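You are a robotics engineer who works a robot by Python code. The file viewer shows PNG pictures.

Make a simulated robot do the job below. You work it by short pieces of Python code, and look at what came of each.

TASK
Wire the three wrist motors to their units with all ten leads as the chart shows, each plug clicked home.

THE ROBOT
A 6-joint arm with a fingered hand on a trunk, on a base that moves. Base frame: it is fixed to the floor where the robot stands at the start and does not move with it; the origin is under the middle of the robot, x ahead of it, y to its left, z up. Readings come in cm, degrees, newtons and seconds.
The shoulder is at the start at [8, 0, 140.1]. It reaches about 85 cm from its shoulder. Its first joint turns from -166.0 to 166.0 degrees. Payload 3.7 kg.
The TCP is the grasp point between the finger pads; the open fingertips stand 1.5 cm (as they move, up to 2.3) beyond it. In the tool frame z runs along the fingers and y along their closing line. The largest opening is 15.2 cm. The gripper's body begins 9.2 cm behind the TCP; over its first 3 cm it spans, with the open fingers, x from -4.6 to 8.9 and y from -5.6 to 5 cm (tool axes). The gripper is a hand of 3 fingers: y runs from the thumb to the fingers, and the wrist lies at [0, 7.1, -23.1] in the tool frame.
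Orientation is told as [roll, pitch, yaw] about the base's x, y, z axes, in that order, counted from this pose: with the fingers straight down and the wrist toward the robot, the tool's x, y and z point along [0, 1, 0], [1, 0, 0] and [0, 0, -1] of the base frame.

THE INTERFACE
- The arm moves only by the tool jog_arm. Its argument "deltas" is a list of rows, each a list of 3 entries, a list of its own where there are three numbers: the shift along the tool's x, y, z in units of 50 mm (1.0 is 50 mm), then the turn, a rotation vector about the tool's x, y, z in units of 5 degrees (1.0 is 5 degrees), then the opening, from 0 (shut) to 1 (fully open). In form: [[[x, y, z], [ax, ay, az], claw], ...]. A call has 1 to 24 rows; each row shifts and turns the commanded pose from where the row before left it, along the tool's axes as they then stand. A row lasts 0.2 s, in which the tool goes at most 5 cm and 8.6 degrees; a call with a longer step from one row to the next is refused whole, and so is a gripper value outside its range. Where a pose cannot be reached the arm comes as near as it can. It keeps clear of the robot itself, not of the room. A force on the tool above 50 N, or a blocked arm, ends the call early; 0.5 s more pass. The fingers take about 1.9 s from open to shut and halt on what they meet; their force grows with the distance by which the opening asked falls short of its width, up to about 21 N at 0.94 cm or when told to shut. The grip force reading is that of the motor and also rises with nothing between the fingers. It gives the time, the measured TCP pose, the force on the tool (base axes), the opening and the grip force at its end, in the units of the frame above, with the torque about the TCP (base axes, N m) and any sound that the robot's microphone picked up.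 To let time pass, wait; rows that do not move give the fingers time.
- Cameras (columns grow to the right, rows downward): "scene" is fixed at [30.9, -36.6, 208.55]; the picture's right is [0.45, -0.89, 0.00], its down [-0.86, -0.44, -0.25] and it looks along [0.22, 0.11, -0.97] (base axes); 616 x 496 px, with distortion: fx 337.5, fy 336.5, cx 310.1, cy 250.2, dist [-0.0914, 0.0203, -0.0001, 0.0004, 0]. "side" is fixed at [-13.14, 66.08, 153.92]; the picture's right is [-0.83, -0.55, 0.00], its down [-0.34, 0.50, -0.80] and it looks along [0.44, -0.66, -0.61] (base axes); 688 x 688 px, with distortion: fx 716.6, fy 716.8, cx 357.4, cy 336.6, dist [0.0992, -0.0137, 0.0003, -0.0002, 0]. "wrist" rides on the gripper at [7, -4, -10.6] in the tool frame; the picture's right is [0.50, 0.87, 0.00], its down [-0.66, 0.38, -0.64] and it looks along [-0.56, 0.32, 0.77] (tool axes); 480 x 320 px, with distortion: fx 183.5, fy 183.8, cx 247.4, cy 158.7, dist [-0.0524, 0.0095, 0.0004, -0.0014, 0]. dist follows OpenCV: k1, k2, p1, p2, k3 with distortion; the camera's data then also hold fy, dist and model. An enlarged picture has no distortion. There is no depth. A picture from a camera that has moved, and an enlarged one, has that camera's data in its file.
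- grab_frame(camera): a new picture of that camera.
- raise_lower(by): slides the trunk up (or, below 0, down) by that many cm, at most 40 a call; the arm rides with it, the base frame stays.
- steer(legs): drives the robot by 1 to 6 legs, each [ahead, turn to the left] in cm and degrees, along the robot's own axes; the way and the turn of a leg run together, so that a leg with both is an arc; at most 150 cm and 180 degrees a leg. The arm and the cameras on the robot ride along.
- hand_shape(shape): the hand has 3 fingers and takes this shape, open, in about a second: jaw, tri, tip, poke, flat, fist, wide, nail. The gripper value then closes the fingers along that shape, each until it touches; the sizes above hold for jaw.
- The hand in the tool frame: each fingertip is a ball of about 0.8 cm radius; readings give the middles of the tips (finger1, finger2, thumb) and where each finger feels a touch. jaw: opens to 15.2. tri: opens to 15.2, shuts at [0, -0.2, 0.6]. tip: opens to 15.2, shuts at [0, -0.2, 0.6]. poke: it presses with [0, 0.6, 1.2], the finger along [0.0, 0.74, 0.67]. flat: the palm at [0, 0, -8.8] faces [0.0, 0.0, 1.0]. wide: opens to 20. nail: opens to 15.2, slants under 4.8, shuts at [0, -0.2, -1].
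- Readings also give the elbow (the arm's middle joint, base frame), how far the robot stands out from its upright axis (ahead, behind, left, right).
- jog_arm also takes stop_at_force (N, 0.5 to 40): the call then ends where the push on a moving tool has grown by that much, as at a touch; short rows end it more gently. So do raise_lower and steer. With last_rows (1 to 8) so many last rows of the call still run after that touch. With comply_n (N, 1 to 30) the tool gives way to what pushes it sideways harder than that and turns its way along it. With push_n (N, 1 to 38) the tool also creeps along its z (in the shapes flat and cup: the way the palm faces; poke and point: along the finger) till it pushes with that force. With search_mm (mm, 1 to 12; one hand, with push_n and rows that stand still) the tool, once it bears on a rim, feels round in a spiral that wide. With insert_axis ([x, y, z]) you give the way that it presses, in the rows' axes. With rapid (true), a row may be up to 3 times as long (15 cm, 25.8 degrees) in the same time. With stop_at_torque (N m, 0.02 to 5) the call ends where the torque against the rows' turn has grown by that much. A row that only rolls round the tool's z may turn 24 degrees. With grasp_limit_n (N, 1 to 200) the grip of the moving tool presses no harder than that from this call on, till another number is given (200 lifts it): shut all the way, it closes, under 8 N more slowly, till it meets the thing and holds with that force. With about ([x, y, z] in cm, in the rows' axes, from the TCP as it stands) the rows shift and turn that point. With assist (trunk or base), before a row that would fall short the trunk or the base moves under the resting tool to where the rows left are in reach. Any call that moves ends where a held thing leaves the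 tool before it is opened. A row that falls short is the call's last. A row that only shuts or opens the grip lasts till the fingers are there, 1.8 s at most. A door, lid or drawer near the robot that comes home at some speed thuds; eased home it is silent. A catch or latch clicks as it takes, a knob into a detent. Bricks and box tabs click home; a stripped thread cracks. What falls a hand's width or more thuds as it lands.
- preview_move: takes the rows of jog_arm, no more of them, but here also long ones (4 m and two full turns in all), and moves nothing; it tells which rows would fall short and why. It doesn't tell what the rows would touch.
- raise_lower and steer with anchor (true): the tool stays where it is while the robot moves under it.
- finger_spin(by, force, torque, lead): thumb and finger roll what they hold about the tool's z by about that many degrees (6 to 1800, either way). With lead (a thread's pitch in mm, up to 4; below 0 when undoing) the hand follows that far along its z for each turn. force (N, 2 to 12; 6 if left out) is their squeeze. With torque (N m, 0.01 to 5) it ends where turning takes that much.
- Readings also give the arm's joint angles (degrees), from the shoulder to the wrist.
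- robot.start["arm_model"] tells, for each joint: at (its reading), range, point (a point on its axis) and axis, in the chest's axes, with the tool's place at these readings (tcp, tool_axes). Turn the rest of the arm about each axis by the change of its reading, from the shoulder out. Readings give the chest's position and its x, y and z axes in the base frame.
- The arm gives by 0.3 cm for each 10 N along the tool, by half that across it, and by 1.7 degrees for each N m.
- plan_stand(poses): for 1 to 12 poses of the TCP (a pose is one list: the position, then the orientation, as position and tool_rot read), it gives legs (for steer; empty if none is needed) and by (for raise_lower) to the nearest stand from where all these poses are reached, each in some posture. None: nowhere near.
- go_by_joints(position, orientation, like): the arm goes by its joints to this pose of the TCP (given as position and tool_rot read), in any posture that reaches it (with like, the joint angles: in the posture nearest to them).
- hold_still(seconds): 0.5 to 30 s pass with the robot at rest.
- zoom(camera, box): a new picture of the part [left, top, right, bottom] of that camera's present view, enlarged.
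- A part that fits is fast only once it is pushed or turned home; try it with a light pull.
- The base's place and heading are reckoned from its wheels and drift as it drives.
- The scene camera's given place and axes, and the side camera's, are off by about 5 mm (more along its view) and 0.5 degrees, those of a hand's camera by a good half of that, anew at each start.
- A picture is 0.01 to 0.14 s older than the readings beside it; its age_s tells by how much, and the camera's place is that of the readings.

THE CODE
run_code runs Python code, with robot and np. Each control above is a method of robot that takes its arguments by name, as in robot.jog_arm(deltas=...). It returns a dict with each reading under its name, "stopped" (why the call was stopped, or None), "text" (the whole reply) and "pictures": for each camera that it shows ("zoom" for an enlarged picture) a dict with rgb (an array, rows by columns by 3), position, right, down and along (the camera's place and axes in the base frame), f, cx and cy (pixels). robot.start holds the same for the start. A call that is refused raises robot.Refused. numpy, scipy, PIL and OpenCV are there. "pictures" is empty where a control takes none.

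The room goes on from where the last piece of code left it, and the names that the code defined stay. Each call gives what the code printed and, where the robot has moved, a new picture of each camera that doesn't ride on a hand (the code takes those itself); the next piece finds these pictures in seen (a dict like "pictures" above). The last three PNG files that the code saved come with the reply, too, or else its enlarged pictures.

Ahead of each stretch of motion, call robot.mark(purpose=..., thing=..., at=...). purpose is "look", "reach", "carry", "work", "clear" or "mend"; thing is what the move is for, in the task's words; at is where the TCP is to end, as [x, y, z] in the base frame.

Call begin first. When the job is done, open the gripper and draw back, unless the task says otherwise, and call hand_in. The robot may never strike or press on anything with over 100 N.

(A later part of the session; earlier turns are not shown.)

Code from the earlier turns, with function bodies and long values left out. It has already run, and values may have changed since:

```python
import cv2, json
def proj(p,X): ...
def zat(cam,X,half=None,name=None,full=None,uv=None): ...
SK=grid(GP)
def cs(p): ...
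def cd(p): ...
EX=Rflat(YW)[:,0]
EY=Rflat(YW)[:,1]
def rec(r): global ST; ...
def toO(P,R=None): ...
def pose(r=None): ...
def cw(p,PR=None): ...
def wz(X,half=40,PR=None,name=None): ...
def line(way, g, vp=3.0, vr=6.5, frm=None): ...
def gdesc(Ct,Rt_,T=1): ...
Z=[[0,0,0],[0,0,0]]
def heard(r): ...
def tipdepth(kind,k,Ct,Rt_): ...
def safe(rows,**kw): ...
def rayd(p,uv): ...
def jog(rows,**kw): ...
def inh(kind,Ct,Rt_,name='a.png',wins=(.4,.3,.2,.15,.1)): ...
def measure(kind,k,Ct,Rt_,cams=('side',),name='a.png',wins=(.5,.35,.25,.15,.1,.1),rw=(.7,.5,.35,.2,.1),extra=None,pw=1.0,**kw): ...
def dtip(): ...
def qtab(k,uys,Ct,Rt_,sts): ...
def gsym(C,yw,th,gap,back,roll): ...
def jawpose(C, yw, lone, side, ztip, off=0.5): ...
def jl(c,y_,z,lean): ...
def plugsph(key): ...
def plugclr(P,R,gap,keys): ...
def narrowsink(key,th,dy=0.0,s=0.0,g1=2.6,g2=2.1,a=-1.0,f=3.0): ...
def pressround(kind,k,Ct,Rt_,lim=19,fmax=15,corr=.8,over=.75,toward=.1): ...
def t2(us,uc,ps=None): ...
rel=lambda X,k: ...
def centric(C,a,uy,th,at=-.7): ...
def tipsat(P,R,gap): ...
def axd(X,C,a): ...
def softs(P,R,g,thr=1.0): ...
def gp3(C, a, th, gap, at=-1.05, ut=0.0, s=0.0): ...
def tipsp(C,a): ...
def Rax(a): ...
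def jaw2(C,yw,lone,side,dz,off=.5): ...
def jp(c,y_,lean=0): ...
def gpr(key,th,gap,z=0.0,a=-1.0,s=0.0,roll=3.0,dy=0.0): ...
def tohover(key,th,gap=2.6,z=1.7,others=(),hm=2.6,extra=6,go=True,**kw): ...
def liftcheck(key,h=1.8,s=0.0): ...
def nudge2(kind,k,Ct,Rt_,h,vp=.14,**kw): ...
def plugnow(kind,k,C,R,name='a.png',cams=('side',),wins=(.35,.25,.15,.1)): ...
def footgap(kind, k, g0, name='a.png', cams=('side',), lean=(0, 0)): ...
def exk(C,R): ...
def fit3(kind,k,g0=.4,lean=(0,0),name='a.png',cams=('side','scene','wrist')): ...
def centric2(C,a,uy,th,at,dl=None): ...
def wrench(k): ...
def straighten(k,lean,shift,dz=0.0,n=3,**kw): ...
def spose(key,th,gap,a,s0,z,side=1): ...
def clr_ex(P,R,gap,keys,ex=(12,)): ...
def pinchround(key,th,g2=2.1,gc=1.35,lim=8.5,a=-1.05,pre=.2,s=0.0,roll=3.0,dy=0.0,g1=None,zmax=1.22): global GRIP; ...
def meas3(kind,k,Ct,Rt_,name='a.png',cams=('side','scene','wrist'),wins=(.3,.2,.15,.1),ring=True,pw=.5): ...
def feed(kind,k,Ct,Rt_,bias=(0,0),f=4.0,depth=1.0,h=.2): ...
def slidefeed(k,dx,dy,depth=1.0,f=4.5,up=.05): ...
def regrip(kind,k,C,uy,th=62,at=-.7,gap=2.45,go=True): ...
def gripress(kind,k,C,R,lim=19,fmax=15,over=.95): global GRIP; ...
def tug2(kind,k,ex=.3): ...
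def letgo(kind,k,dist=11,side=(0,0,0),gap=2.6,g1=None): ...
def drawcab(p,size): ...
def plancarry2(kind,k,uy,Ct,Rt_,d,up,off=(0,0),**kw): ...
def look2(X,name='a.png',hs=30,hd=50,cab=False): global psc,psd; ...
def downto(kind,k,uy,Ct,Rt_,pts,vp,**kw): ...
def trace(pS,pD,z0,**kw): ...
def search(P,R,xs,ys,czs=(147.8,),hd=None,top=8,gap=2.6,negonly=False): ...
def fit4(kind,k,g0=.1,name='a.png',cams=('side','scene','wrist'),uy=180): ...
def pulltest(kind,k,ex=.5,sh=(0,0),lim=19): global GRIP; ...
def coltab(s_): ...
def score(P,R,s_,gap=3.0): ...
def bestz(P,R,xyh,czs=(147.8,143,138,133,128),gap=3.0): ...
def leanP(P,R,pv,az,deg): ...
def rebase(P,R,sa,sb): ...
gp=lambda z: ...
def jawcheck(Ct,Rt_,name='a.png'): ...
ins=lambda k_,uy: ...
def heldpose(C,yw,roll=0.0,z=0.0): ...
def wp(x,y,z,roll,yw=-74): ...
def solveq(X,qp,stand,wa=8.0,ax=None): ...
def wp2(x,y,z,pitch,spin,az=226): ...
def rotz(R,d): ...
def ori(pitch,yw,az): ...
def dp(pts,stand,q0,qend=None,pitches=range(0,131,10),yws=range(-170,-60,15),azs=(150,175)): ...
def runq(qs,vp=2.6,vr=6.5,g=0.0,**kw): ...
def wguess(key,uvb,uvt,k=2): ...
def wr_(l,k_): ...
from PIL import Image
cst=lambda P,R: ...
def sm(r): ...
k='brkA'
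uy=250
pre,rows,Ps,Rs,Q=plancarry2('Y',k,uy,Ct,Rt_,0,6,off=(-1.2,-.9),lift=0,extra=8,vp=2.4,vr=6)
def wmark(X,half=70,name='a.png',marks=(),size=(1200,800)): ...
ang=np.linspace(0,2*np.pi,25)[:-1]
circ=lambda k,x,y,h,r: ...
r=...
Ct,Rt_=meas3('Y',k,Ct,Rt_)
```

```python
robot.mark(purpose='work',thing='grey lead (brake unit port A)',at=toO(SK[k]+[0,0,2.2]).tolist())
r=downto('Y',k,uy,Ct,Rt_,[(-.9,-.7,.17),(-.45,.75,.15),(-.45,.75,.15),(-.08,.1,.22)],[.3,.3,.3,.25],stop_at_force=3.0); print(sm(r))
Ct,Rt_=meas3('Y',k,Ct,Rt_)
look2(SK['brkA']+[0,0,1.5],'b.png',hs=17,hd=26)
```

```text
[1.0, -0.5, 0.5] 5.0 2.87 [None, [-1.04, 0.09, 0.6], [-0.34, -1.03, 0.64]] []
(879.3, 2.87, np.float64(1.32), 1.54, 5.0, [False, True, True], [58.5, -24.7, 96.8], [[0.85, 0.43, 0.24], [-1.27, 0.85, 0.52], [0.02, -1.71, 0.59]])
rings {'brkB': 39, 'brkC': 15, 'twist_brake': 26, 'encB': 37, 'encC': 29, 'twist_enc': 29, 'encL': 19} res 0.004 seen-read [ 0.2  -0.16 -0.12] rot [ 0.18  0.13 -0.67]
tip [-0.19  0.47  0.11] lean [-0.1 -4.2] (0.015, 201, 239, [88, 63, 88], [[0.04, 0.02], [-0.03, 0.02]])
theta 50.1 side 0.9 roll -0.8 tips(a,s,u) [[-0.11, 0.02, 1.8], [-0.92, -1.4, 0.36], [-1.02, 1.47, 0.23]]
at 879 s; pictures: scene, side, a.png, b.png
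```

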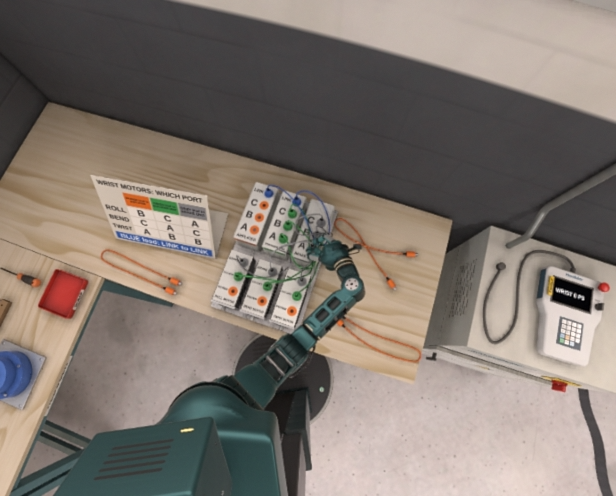

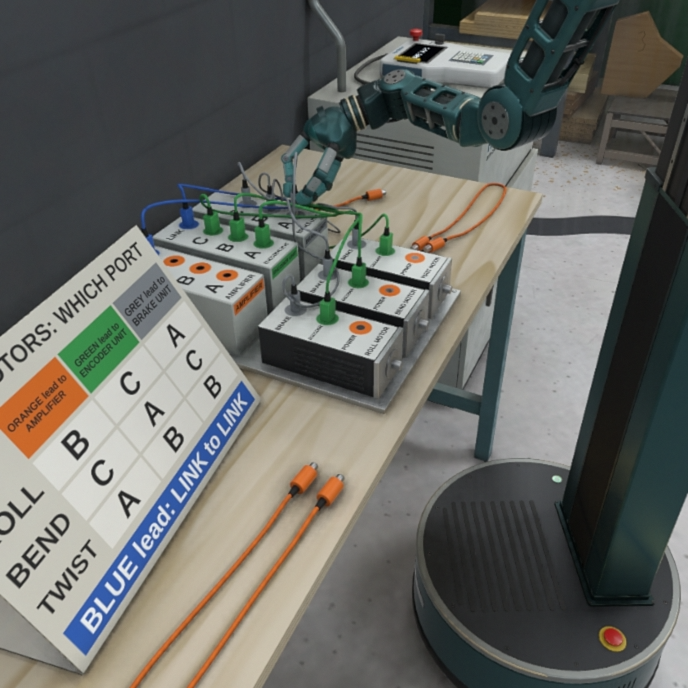

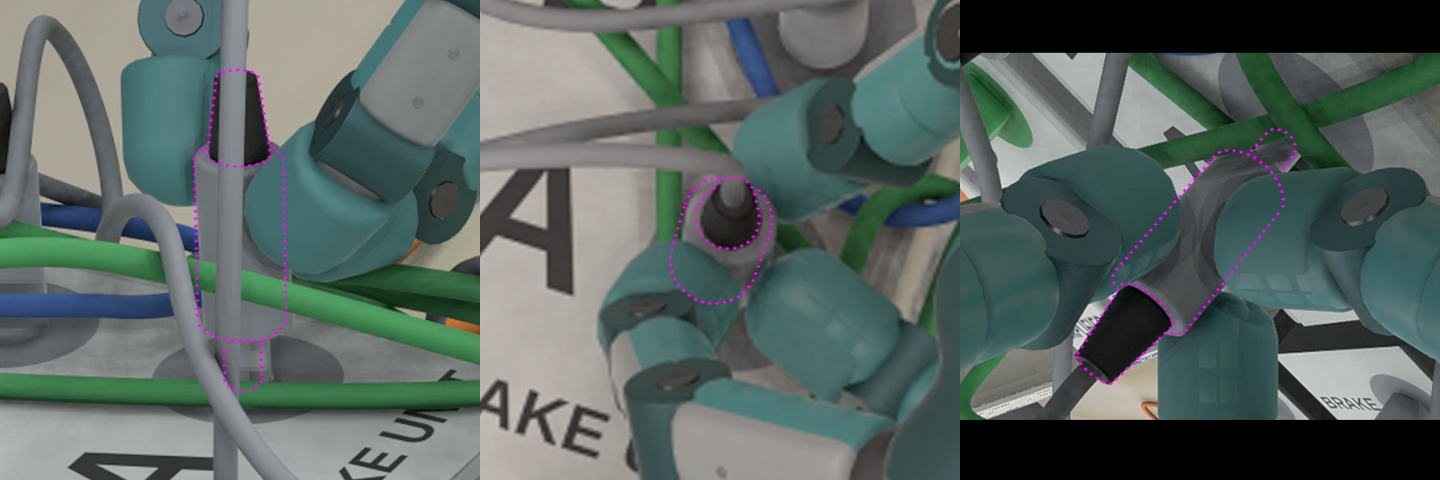

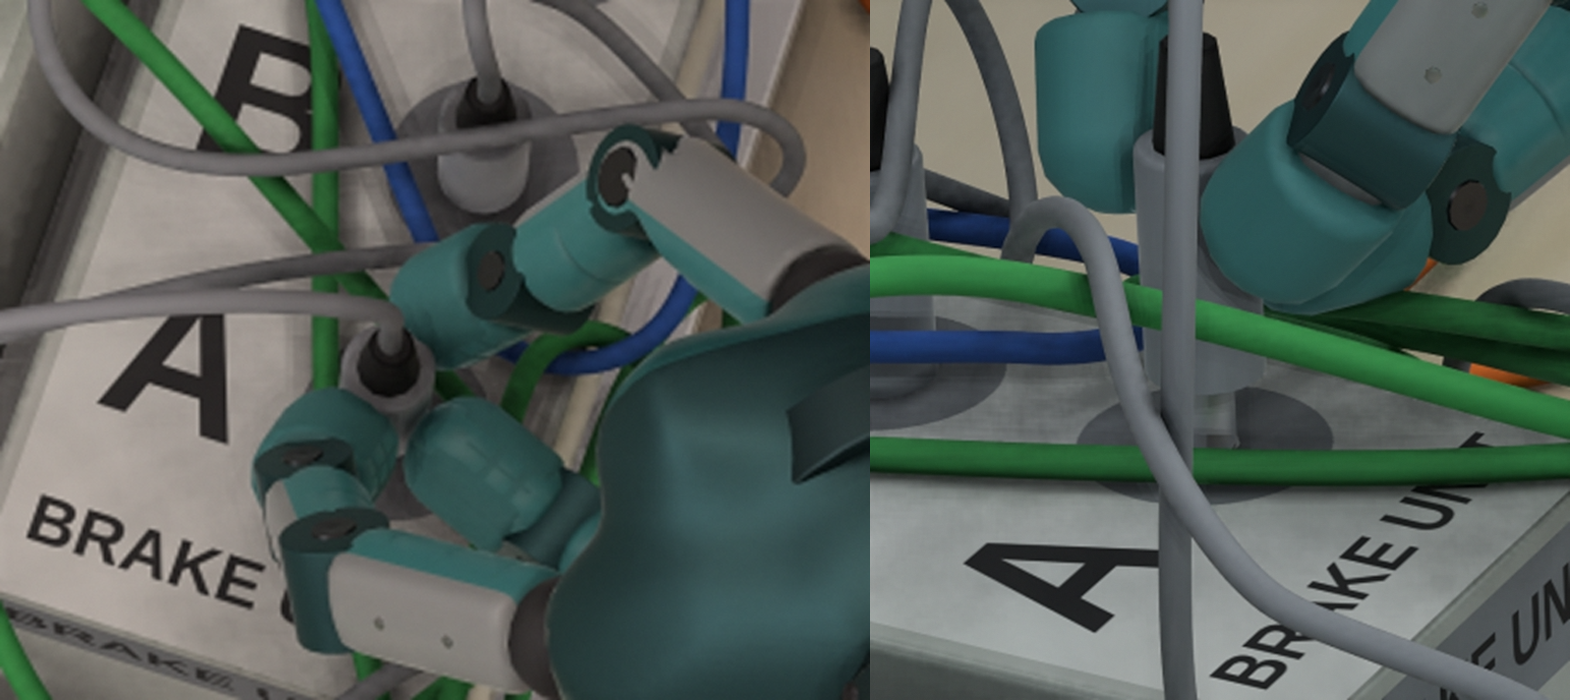

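```python
def fmark(cam,X,half,marks,size):
    p={'side':lambda:cd(zat('side',X,half=half)),'scene':lambda:cs(zat('scene',X,half=half)),'wrist':lambda:cw(wz(X,half=half))}[cam]()
    s=size/p['rgb'].shape[0]; im=cv2.resize(p['rgb'],None,fx=s,fy=s,interpolation=cv2.INTER_CUBIC); im=(255*(im/255.)**.75).astype(np.uint8)
    for M,col in marks:
        for u in np.atleast_2d(proj(p,np.array(M))): cv2.circle(im,tuple(np.round((u+.5)*s).astype(int)),2,col,-1,cv2.LINE_AA)
    return im
# pose from before the nudge
th_=np.radians(46); 
Ct0,Rt0=inh('Y',Ct,Rt_,'a.png',wins=(.3,.2,.15,.1)); print(gdesc(Ct0,Rt0), tipdepth('Y',k,Ct0,Rt0))
mk=[(circ(k,0,0,0,.78),(255,0,255)),(circ(k,0,0,0,.33),(255,255,0)),(circ(k,0,0,0,1.7),(0,255,255))]
Image.fromarray(np.hstack([fmark('side',SK[k]+[0,0,.6],14,mk,560),fmark('scene',SK[k],10,mk,560)])).save('b.png')
Image.fromarray(fmark('wrist',SK[k]+[0,0,.6],30,mk,600)).save('c.png')
```

```text
in hand [-0.15 -0.18  1.35] (0.012, 66, 85, [85], []) theta 44.6 side -1.4 roll 14.5 tips(a,s,u) [[0.06, 0.37, 1.57], [-0.94, -1.32, 0.62], [-0.93, 1.42, -0.25]]
1.54 5.0 [None, ([-0.99, -0.65, 0.11], 9), ([-0.9, 0.67, 0.08], 7)]
theta 44.6 side -1.4 roll 1.5 tips(a,s,u) [[0.06, 0.01, 1.62], [-0.94, -1.42, 0.31], [-0.93, 1.44, 0.07]] [-0.16 -0.02  0.11]
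at 879 s; pictures: a.png, b.png, c.png
```

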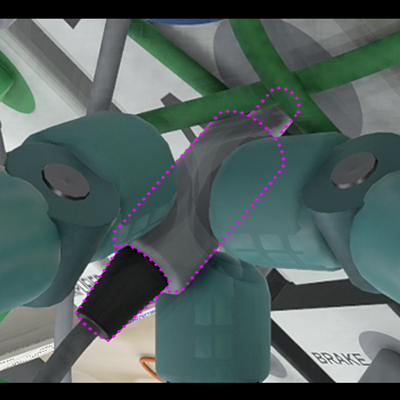

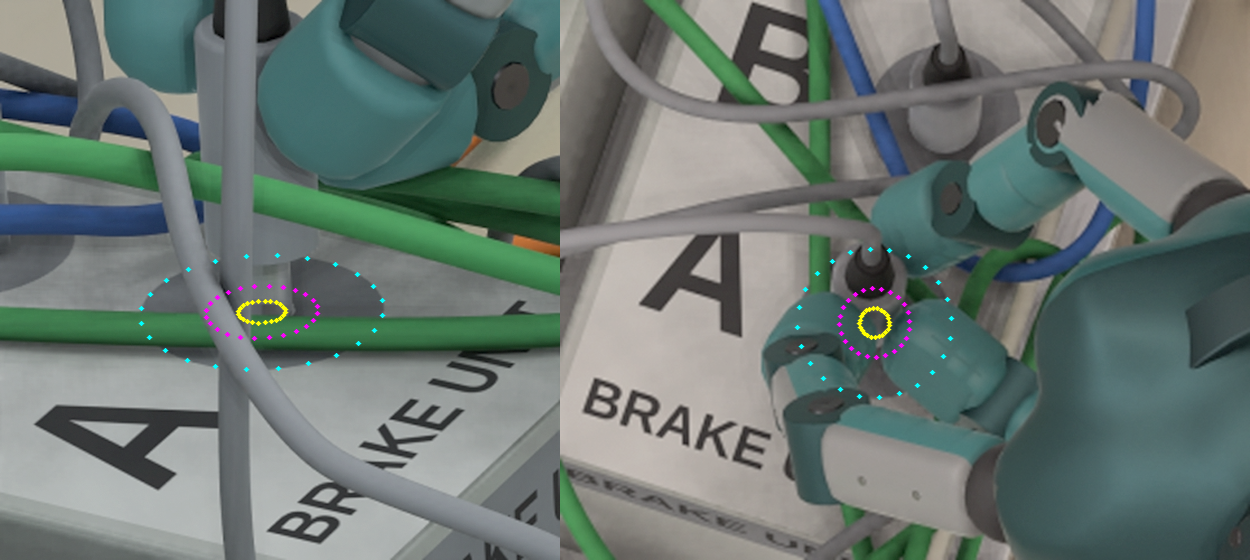

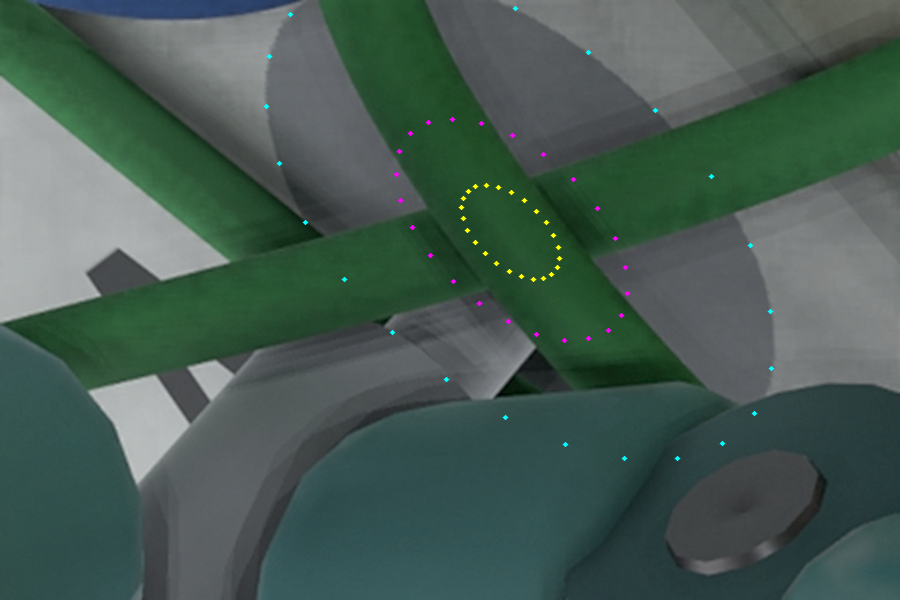

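```python
pS=cs(zat('scene',SK[k],half=14)); pW=cw(wz(SK[k]+[0,0,.6],half=60))
imS=cv2.resize(pS['rgb'],(930,750),interpolation=cv2.INTER_CUBIC); imW=cv2.resize(pW['rgb'],(1125,750),interpolation=cv2.INTER_CUBIC)
Image.fromarray((255*(imS/255.)**.7).astype(np.uint8)).save('a.png'); Image.fromarray((255*(imW/255.)**.7).astype(np.uint8)).save('b.png'); print(pS['rgb'].shape,pW['rgb'].shape, pW['position'])
```

```text
(500, 616, 3) (320, 480, 3) [ 64.11 -36.17 101.87]
at 879 s; pictures: a.png, b.png
```

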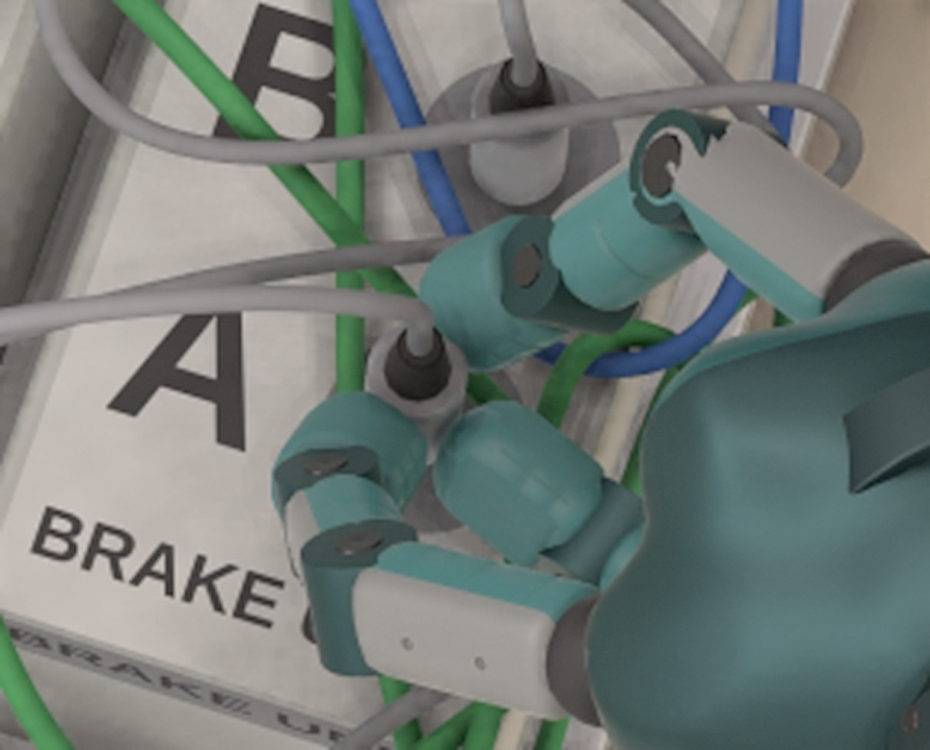

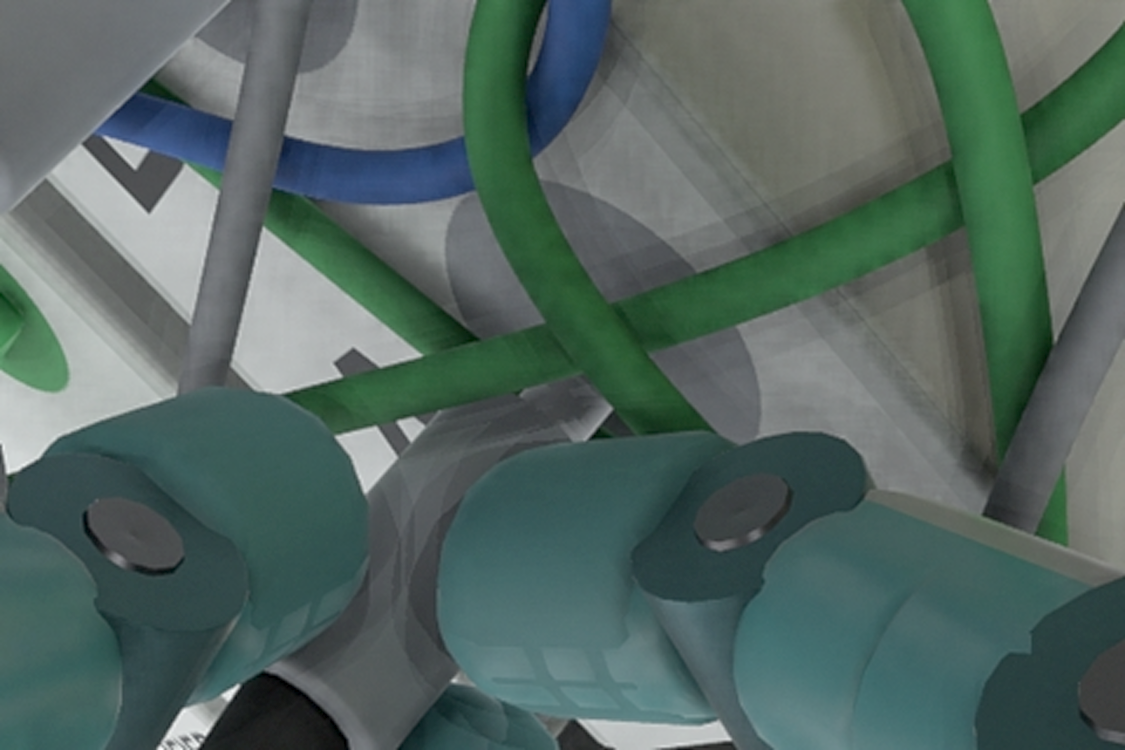

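```python
def planeof(p,a,b):
    o,v1=rayd(p,np.array(a)); _,v2=rayd(p,np.array(b)); n=np.cross(v1,v2); return o,n/np.linalg.norm(n)
sS=616/930; sW=480/1125
o,n=planeof(pS,np.array([380,272])*sS-.5,np.array([492,393])*sS-.5)
for uv in [(320,412),(400,390),(480,368),(550,350),(660,320),(750,287),(850,240)]:
    o2,v=rayd(pW,np.array(uv)*sW-.5); t=((o-o2)@n)/(v@n); X=o2+t*v; q=rel(X,k); print(uv,q,np.hypot(*q[:2]).round(2))
P_,R_=pose(); print('tips',rel(P_+np.array(ST['fingertips'])@R_.T,k).tolist())
```

```text
(320, 412) [1.31 0.54 2.24] 1.42
(400, 390) [ 1.01 -0.12  1.87] 1.02
(480, 368) [ 0.73 -0.75  1.52] 1.05
(550, 350) [ 0.49 -1.27  1.25] 1.36
(660, 320) [ 0.14 -2.05  0.82] 2.05
(750, 287) [-0.09 -2.61  0.42] 2.61
(850, 240) [-0.3  -3.17 -0.09] 3.18
tips [[-0.75, -1.45, 2.84], [-1.63, 0.31, 3.78], [1.12, -0.49, 3.82]]
at 879 s; pictures: none, as the robot has not moved
```

```python
Ct,Rt_=Ct0,Rt0
e=feed('Y',k,Ct,Rt_,bias=(.02,.05),f=3.5,depth=.95,h=.12); print(sm(ST))
Image.fromarray(np.hstack([fmark('side',SK[k]+[0,0,1.5],22,mk,560),fmark('wrist',SK[k]+[0,0,1.5],60,mk,560)])).save('b.png')
```

```text
STOPPED: stopped in row 9: the force on the tool changed by as much as was aske
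rings {'brkB': 42, 'brkC': 24, 'twist_brake': 22, 'encB': 34, 'encC': 22, 'twist_enc': 27, 'encL': 19} res 0.004 seen-read [-0.07  0.04  0.01] rot [ 0.23  0.05 -0.63]
fed [-0.04 -0.22 -0.35] (array([ 0.6, -1.8,  1.4]), array([-4.,  3.,  4.])) 7.6 2.8 []
(881.5, 2.8, np.float64(1.36), 1.36, 7.6, [True, True, True], [58.8, -24.9, 96.3], [[0.61, 0.44, 0.26], [-1.25, 0.78, 0.54], [0.02, -1.71, 0.59]])
at 882 s; pictures: scene, side, b.png
```

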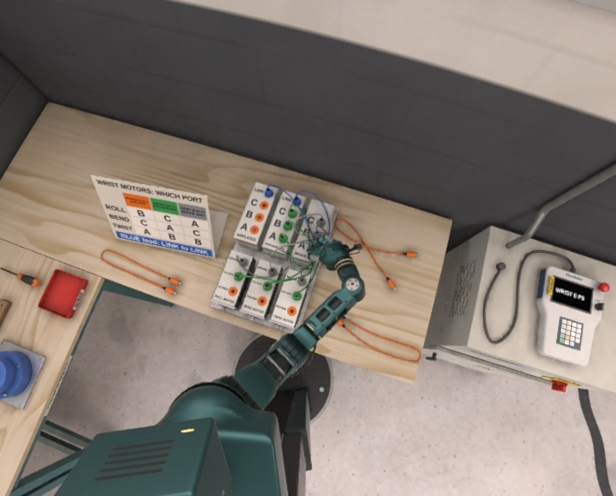

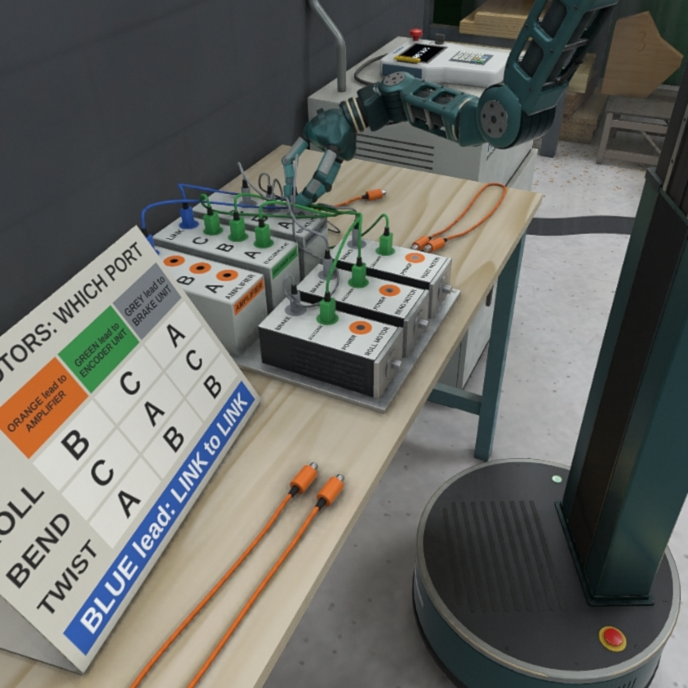

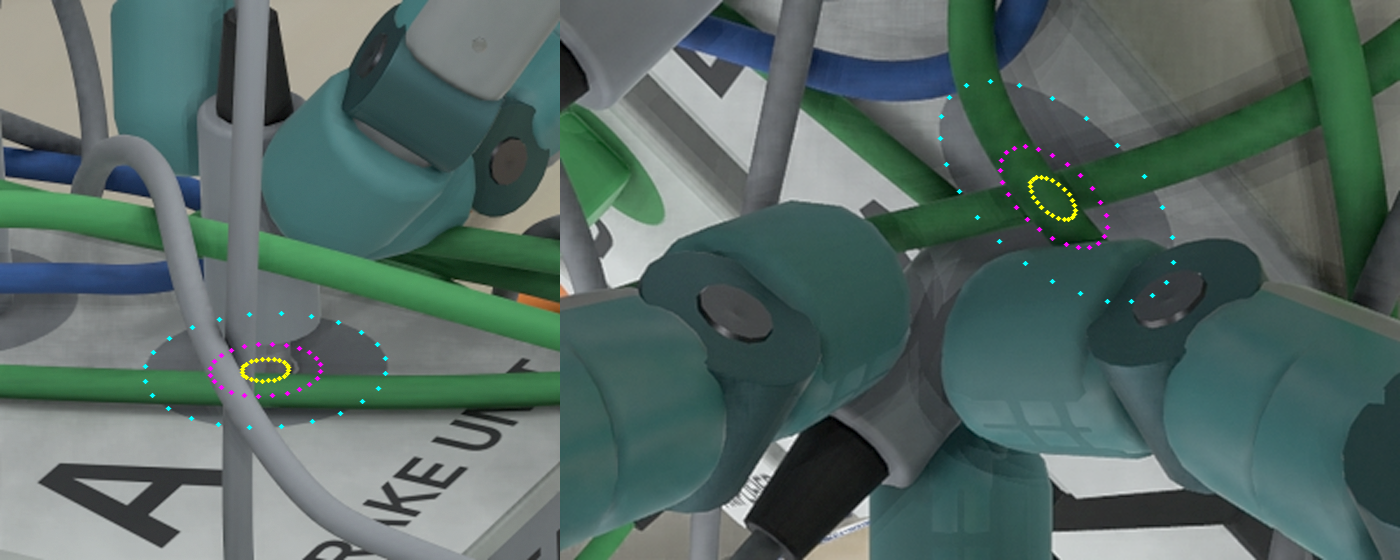

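```python
C2,R2=fit3('Y',k,.8,(0,0))
```

```text
rings {'brkB': 44, 'brkC': 22, 'twist_brake': 22, 'encB': 34, 'encC': 21, 'twist_enc': 27, 'encL': 19} res 0.004 seen-read [-0. -0.  0.] rot [ 0.22  0.04 -0.64]
foot [-0.02 -0.    0.8 ] lean [-1.1 -0.3] (0.014, 159, 203, [86, 52, 65], [[0.02, 0.01], [-0.01, 0.01]])
theta 46.8 side -1.4 roll 1.3 tips(a,s,u) [[-0.13, -0.09, 1.57], [-0.94, -1.32, 0.36], [-0.93, 1.47, 0.15]] [([0.33, -0.22, 0.62], 71), ([-0.98, -0.74, 0.28], 21), ([-0.91, 0.62, 0.26], 23)]
at 882 s; pictures: a.png
```

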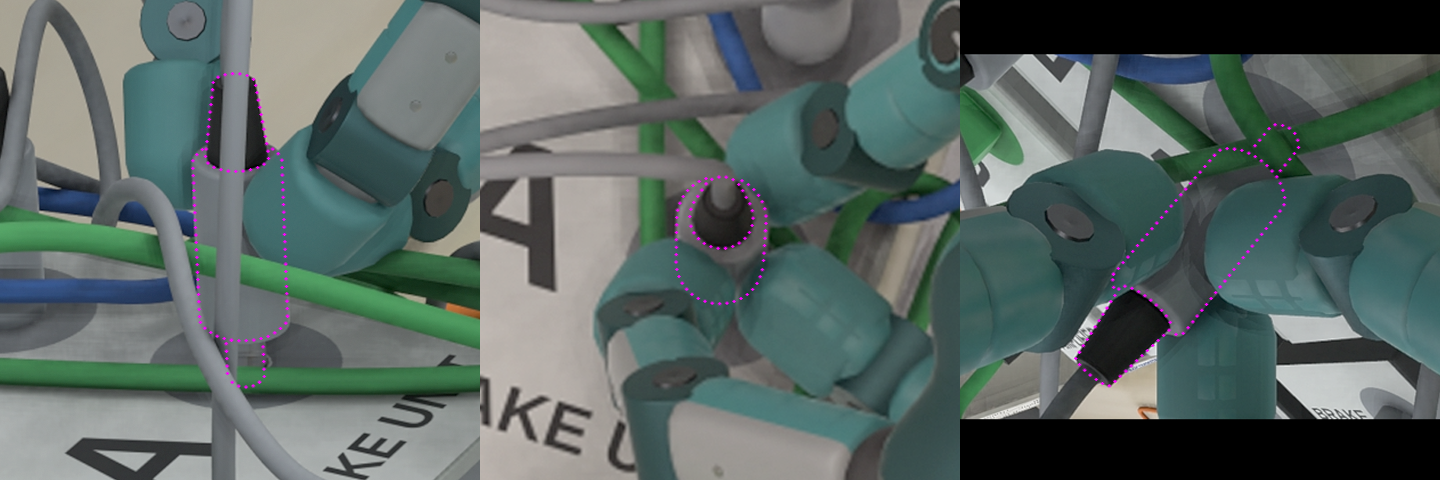

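```python
def push(kind,k,dz,dx=0,dy=0,f=9,vp=.15,g0=None,fit=True,hold=2):
    P_,R_=pose(); d=EX*dx+EY*dy
    r=jog(line([(P_+d*.7-[0,0,dz*.25],R_),(P_+d-[0,0,dz],R_)],0.0,vp=vp)+[Z+[0.0]]*hold,stop_at_force=f); print('push',wrench(k),heard(r),sm(r))
    if fit: return fit3(kind,k,g0 if g0 is not None else .3,(0,0))
C2,R2=push('Y',k,.95,.05,-.04,f=8,g0=.35)
```

```text
push (array([-1.5, -2.7,  7.5]), array([ 0., -1.,  2.])) [] (883.5, 2.49, np.float64(1.56), 1.32, 9.4, [True, True, True], [58.8, -25.0, 95.7], [[0.39, 0.15, 0.21], [-1.24, 0.65, 0.64], [0.02, -1.5, 0.6]])
rings {'brkB': 43, 'brkC': 26, 'twist_brake': 14, 'encB': 33, 'twist_enc': 27, 'encL': 20} res 0.005 seen-read [0.03 0.03 0.01] rot [ 0.17  0.22 -0.79]
foot [-0.01  0.01  0.47] lean [0.5 1.4] (0.016, 156, 195, [87, 58, 50], [[0.0, 0.01], [-0.01, 0.02]])
theta 44.4 side -0.2 roll 0.2 tips(a,s,u) [[-0.11, 0.03, 1.44], [-0.64, -1.22, 0.33], [-0.65, 1.27, 0.36]] [([0.42, -0.22, 0.61], 70), ([-0.66, -0.8, 0.32], 22), ([-0.68, 0.75, 0.31], 22)]
at 884 s; pictures: scene, side, a.png
```

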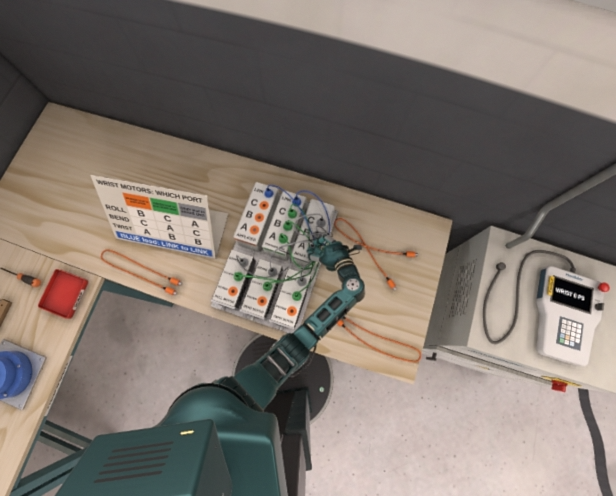

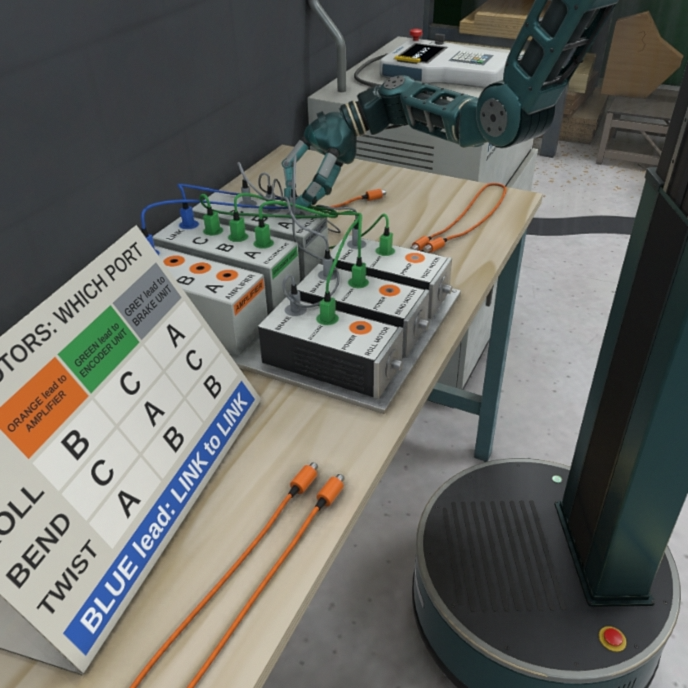

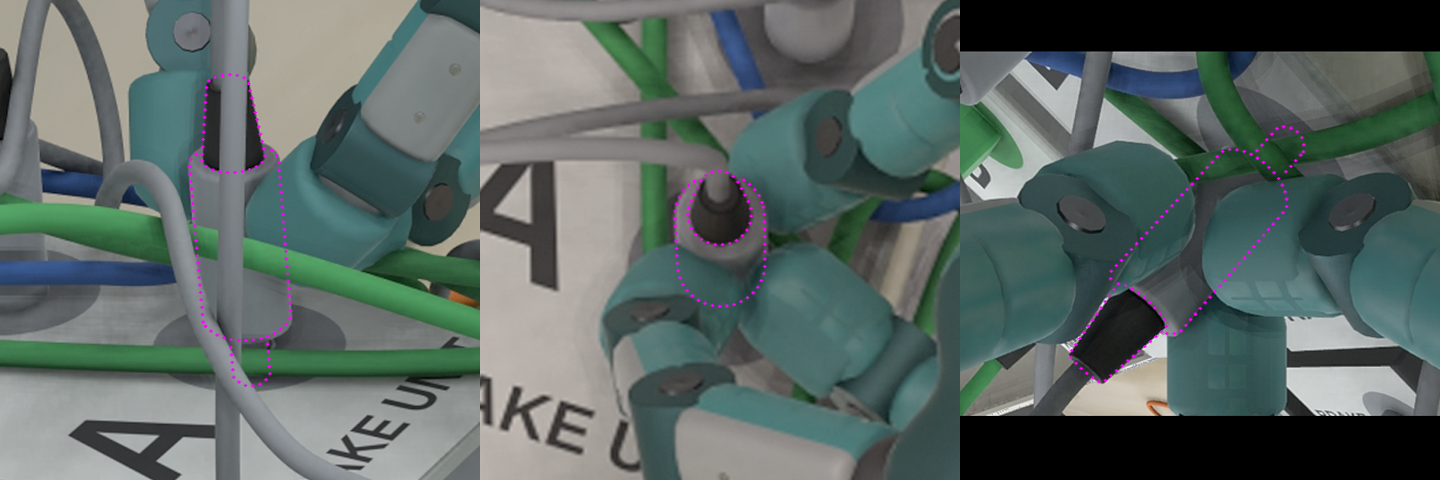

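```python
mk2=[(circ(k,0,0,0,.78),(255,0,255))]
Image.fromarray(np.hstack([fmark('side',SK[k]+[0,0,.6],14,mk2,600),fmark('scene',SK[k],10,mk2,600)])).save('a.png')
Image.fromarray(fmark('wrist',SK[k]+[0,0,.6],36,mk2,700)).save('b.png')
pS=cs(zat('scene',SK[k],half=14)); pW=cw(wz(SK[k]+[0,0,.6],half=60))
imS=cv2.resize(pS['rgb'],(930,750),interpolation=cv2.INTER_CUBIC); imW=cv2.resize(pW['rgb'],(1125,750),interpolation=cv2.INTER_CUBIC)
Image.fromarray((255*(np.hstack([imS[:,200:750],imW])/255.)**.7).astype(np.uint8)).save('c.png')
```

```text
at 884 s; pictures: a.png, b.png, c.png
```

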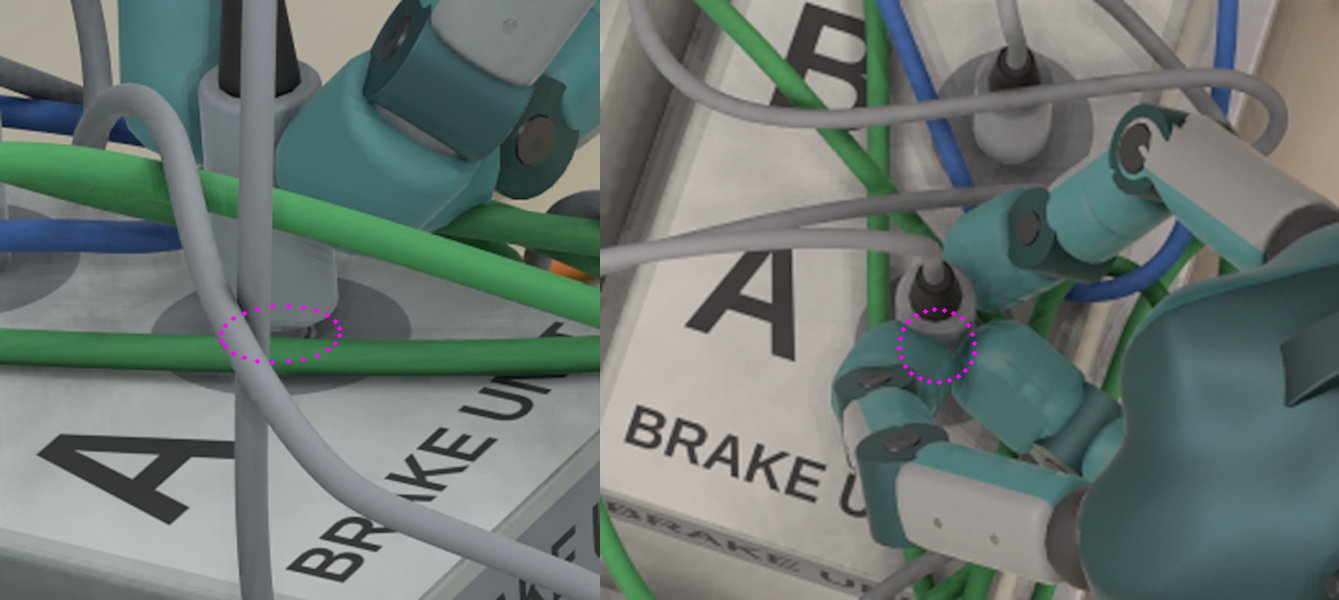

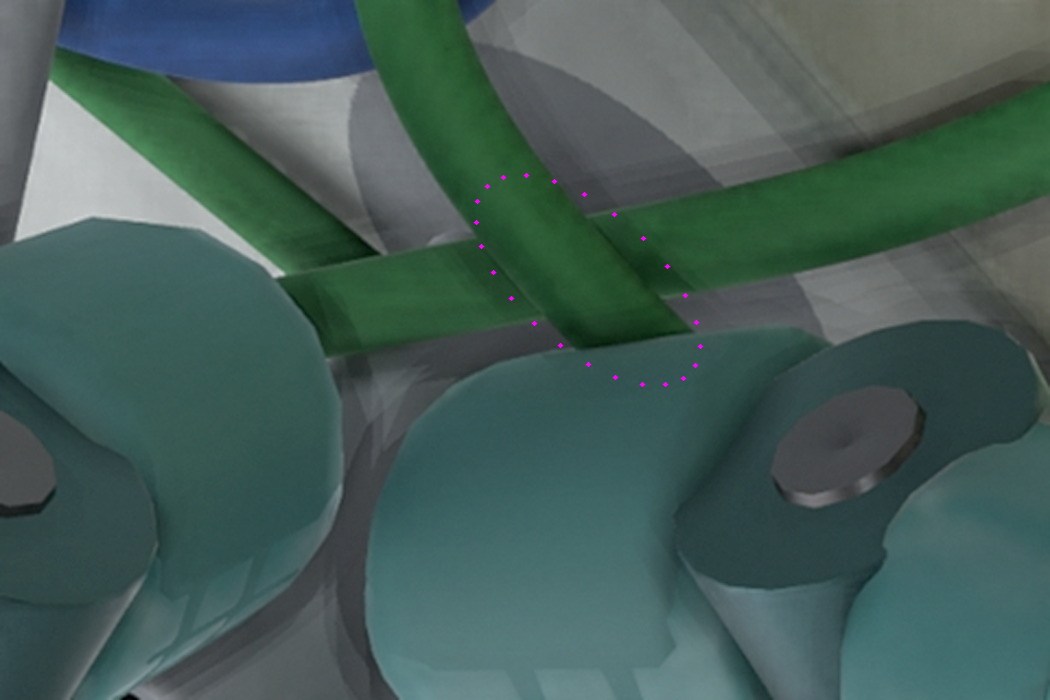

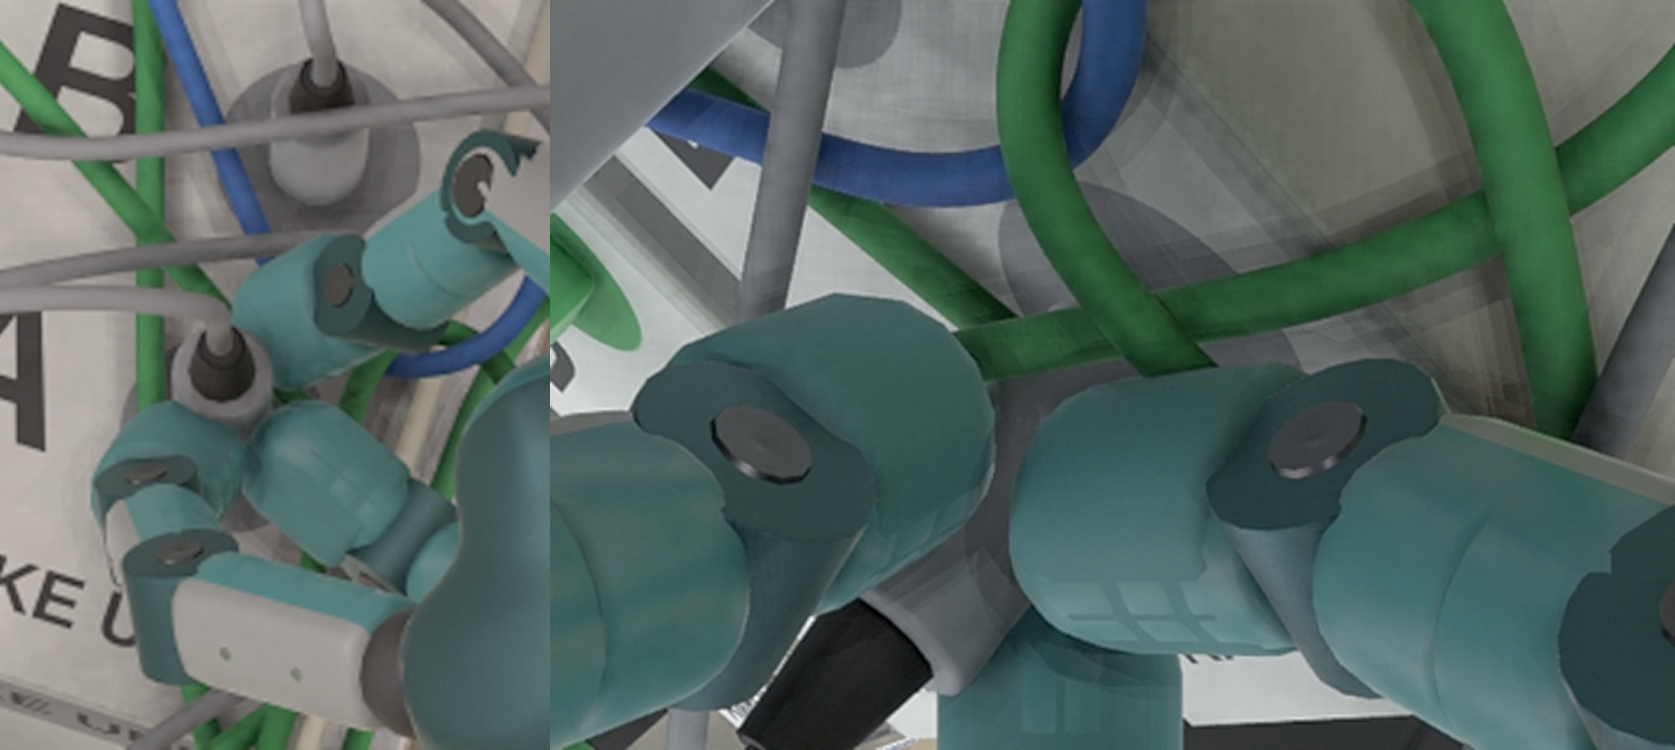

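```python
C2,R2=push('Y',k,.8,-.05,-.06,f=9,g0=.15)
```

```text
push (array([-2.3, -4.2,  7.8]), array([ 7., -6.,  0.])) [] (885.5, 2.13, np.float64(1.2), 1.22, 9.5, [False, True, True], [58.8, -25.1, 95.1], [[0.08, 0.06, -0.01], [-1.07, 0.64, 0.55], [0.03, -1.17, 0.37]])
rings {'brkB': 40, 'brkC': 37, 'encB': 33, 'twist_enc': 27, 'encC': 18, 'encL': 21} res 0.004 seen-read [-0.07  0.03 -0.05] rot [ 0.11  0.02 -0.78]
foot [0.01 0.06 0.39] lean [1.9 4.7] (0.017, 155, 189, [83, 64, 42], [[-0.07, -0.01], [-0.01, 0.05]])
theta 40.6 side -0.2 roll 0.2 tips(a,s,u) [[0.18, -0.1, 1.65], [0.01, -1.18, 0.77], [-0.06, 0.93, 0.93]] [None, ([0.27, -0.65, 0.18], 16), ([0.09, 0.44, 0.66], 56)]
at 886 s; pictures: scene, side, a.png
```

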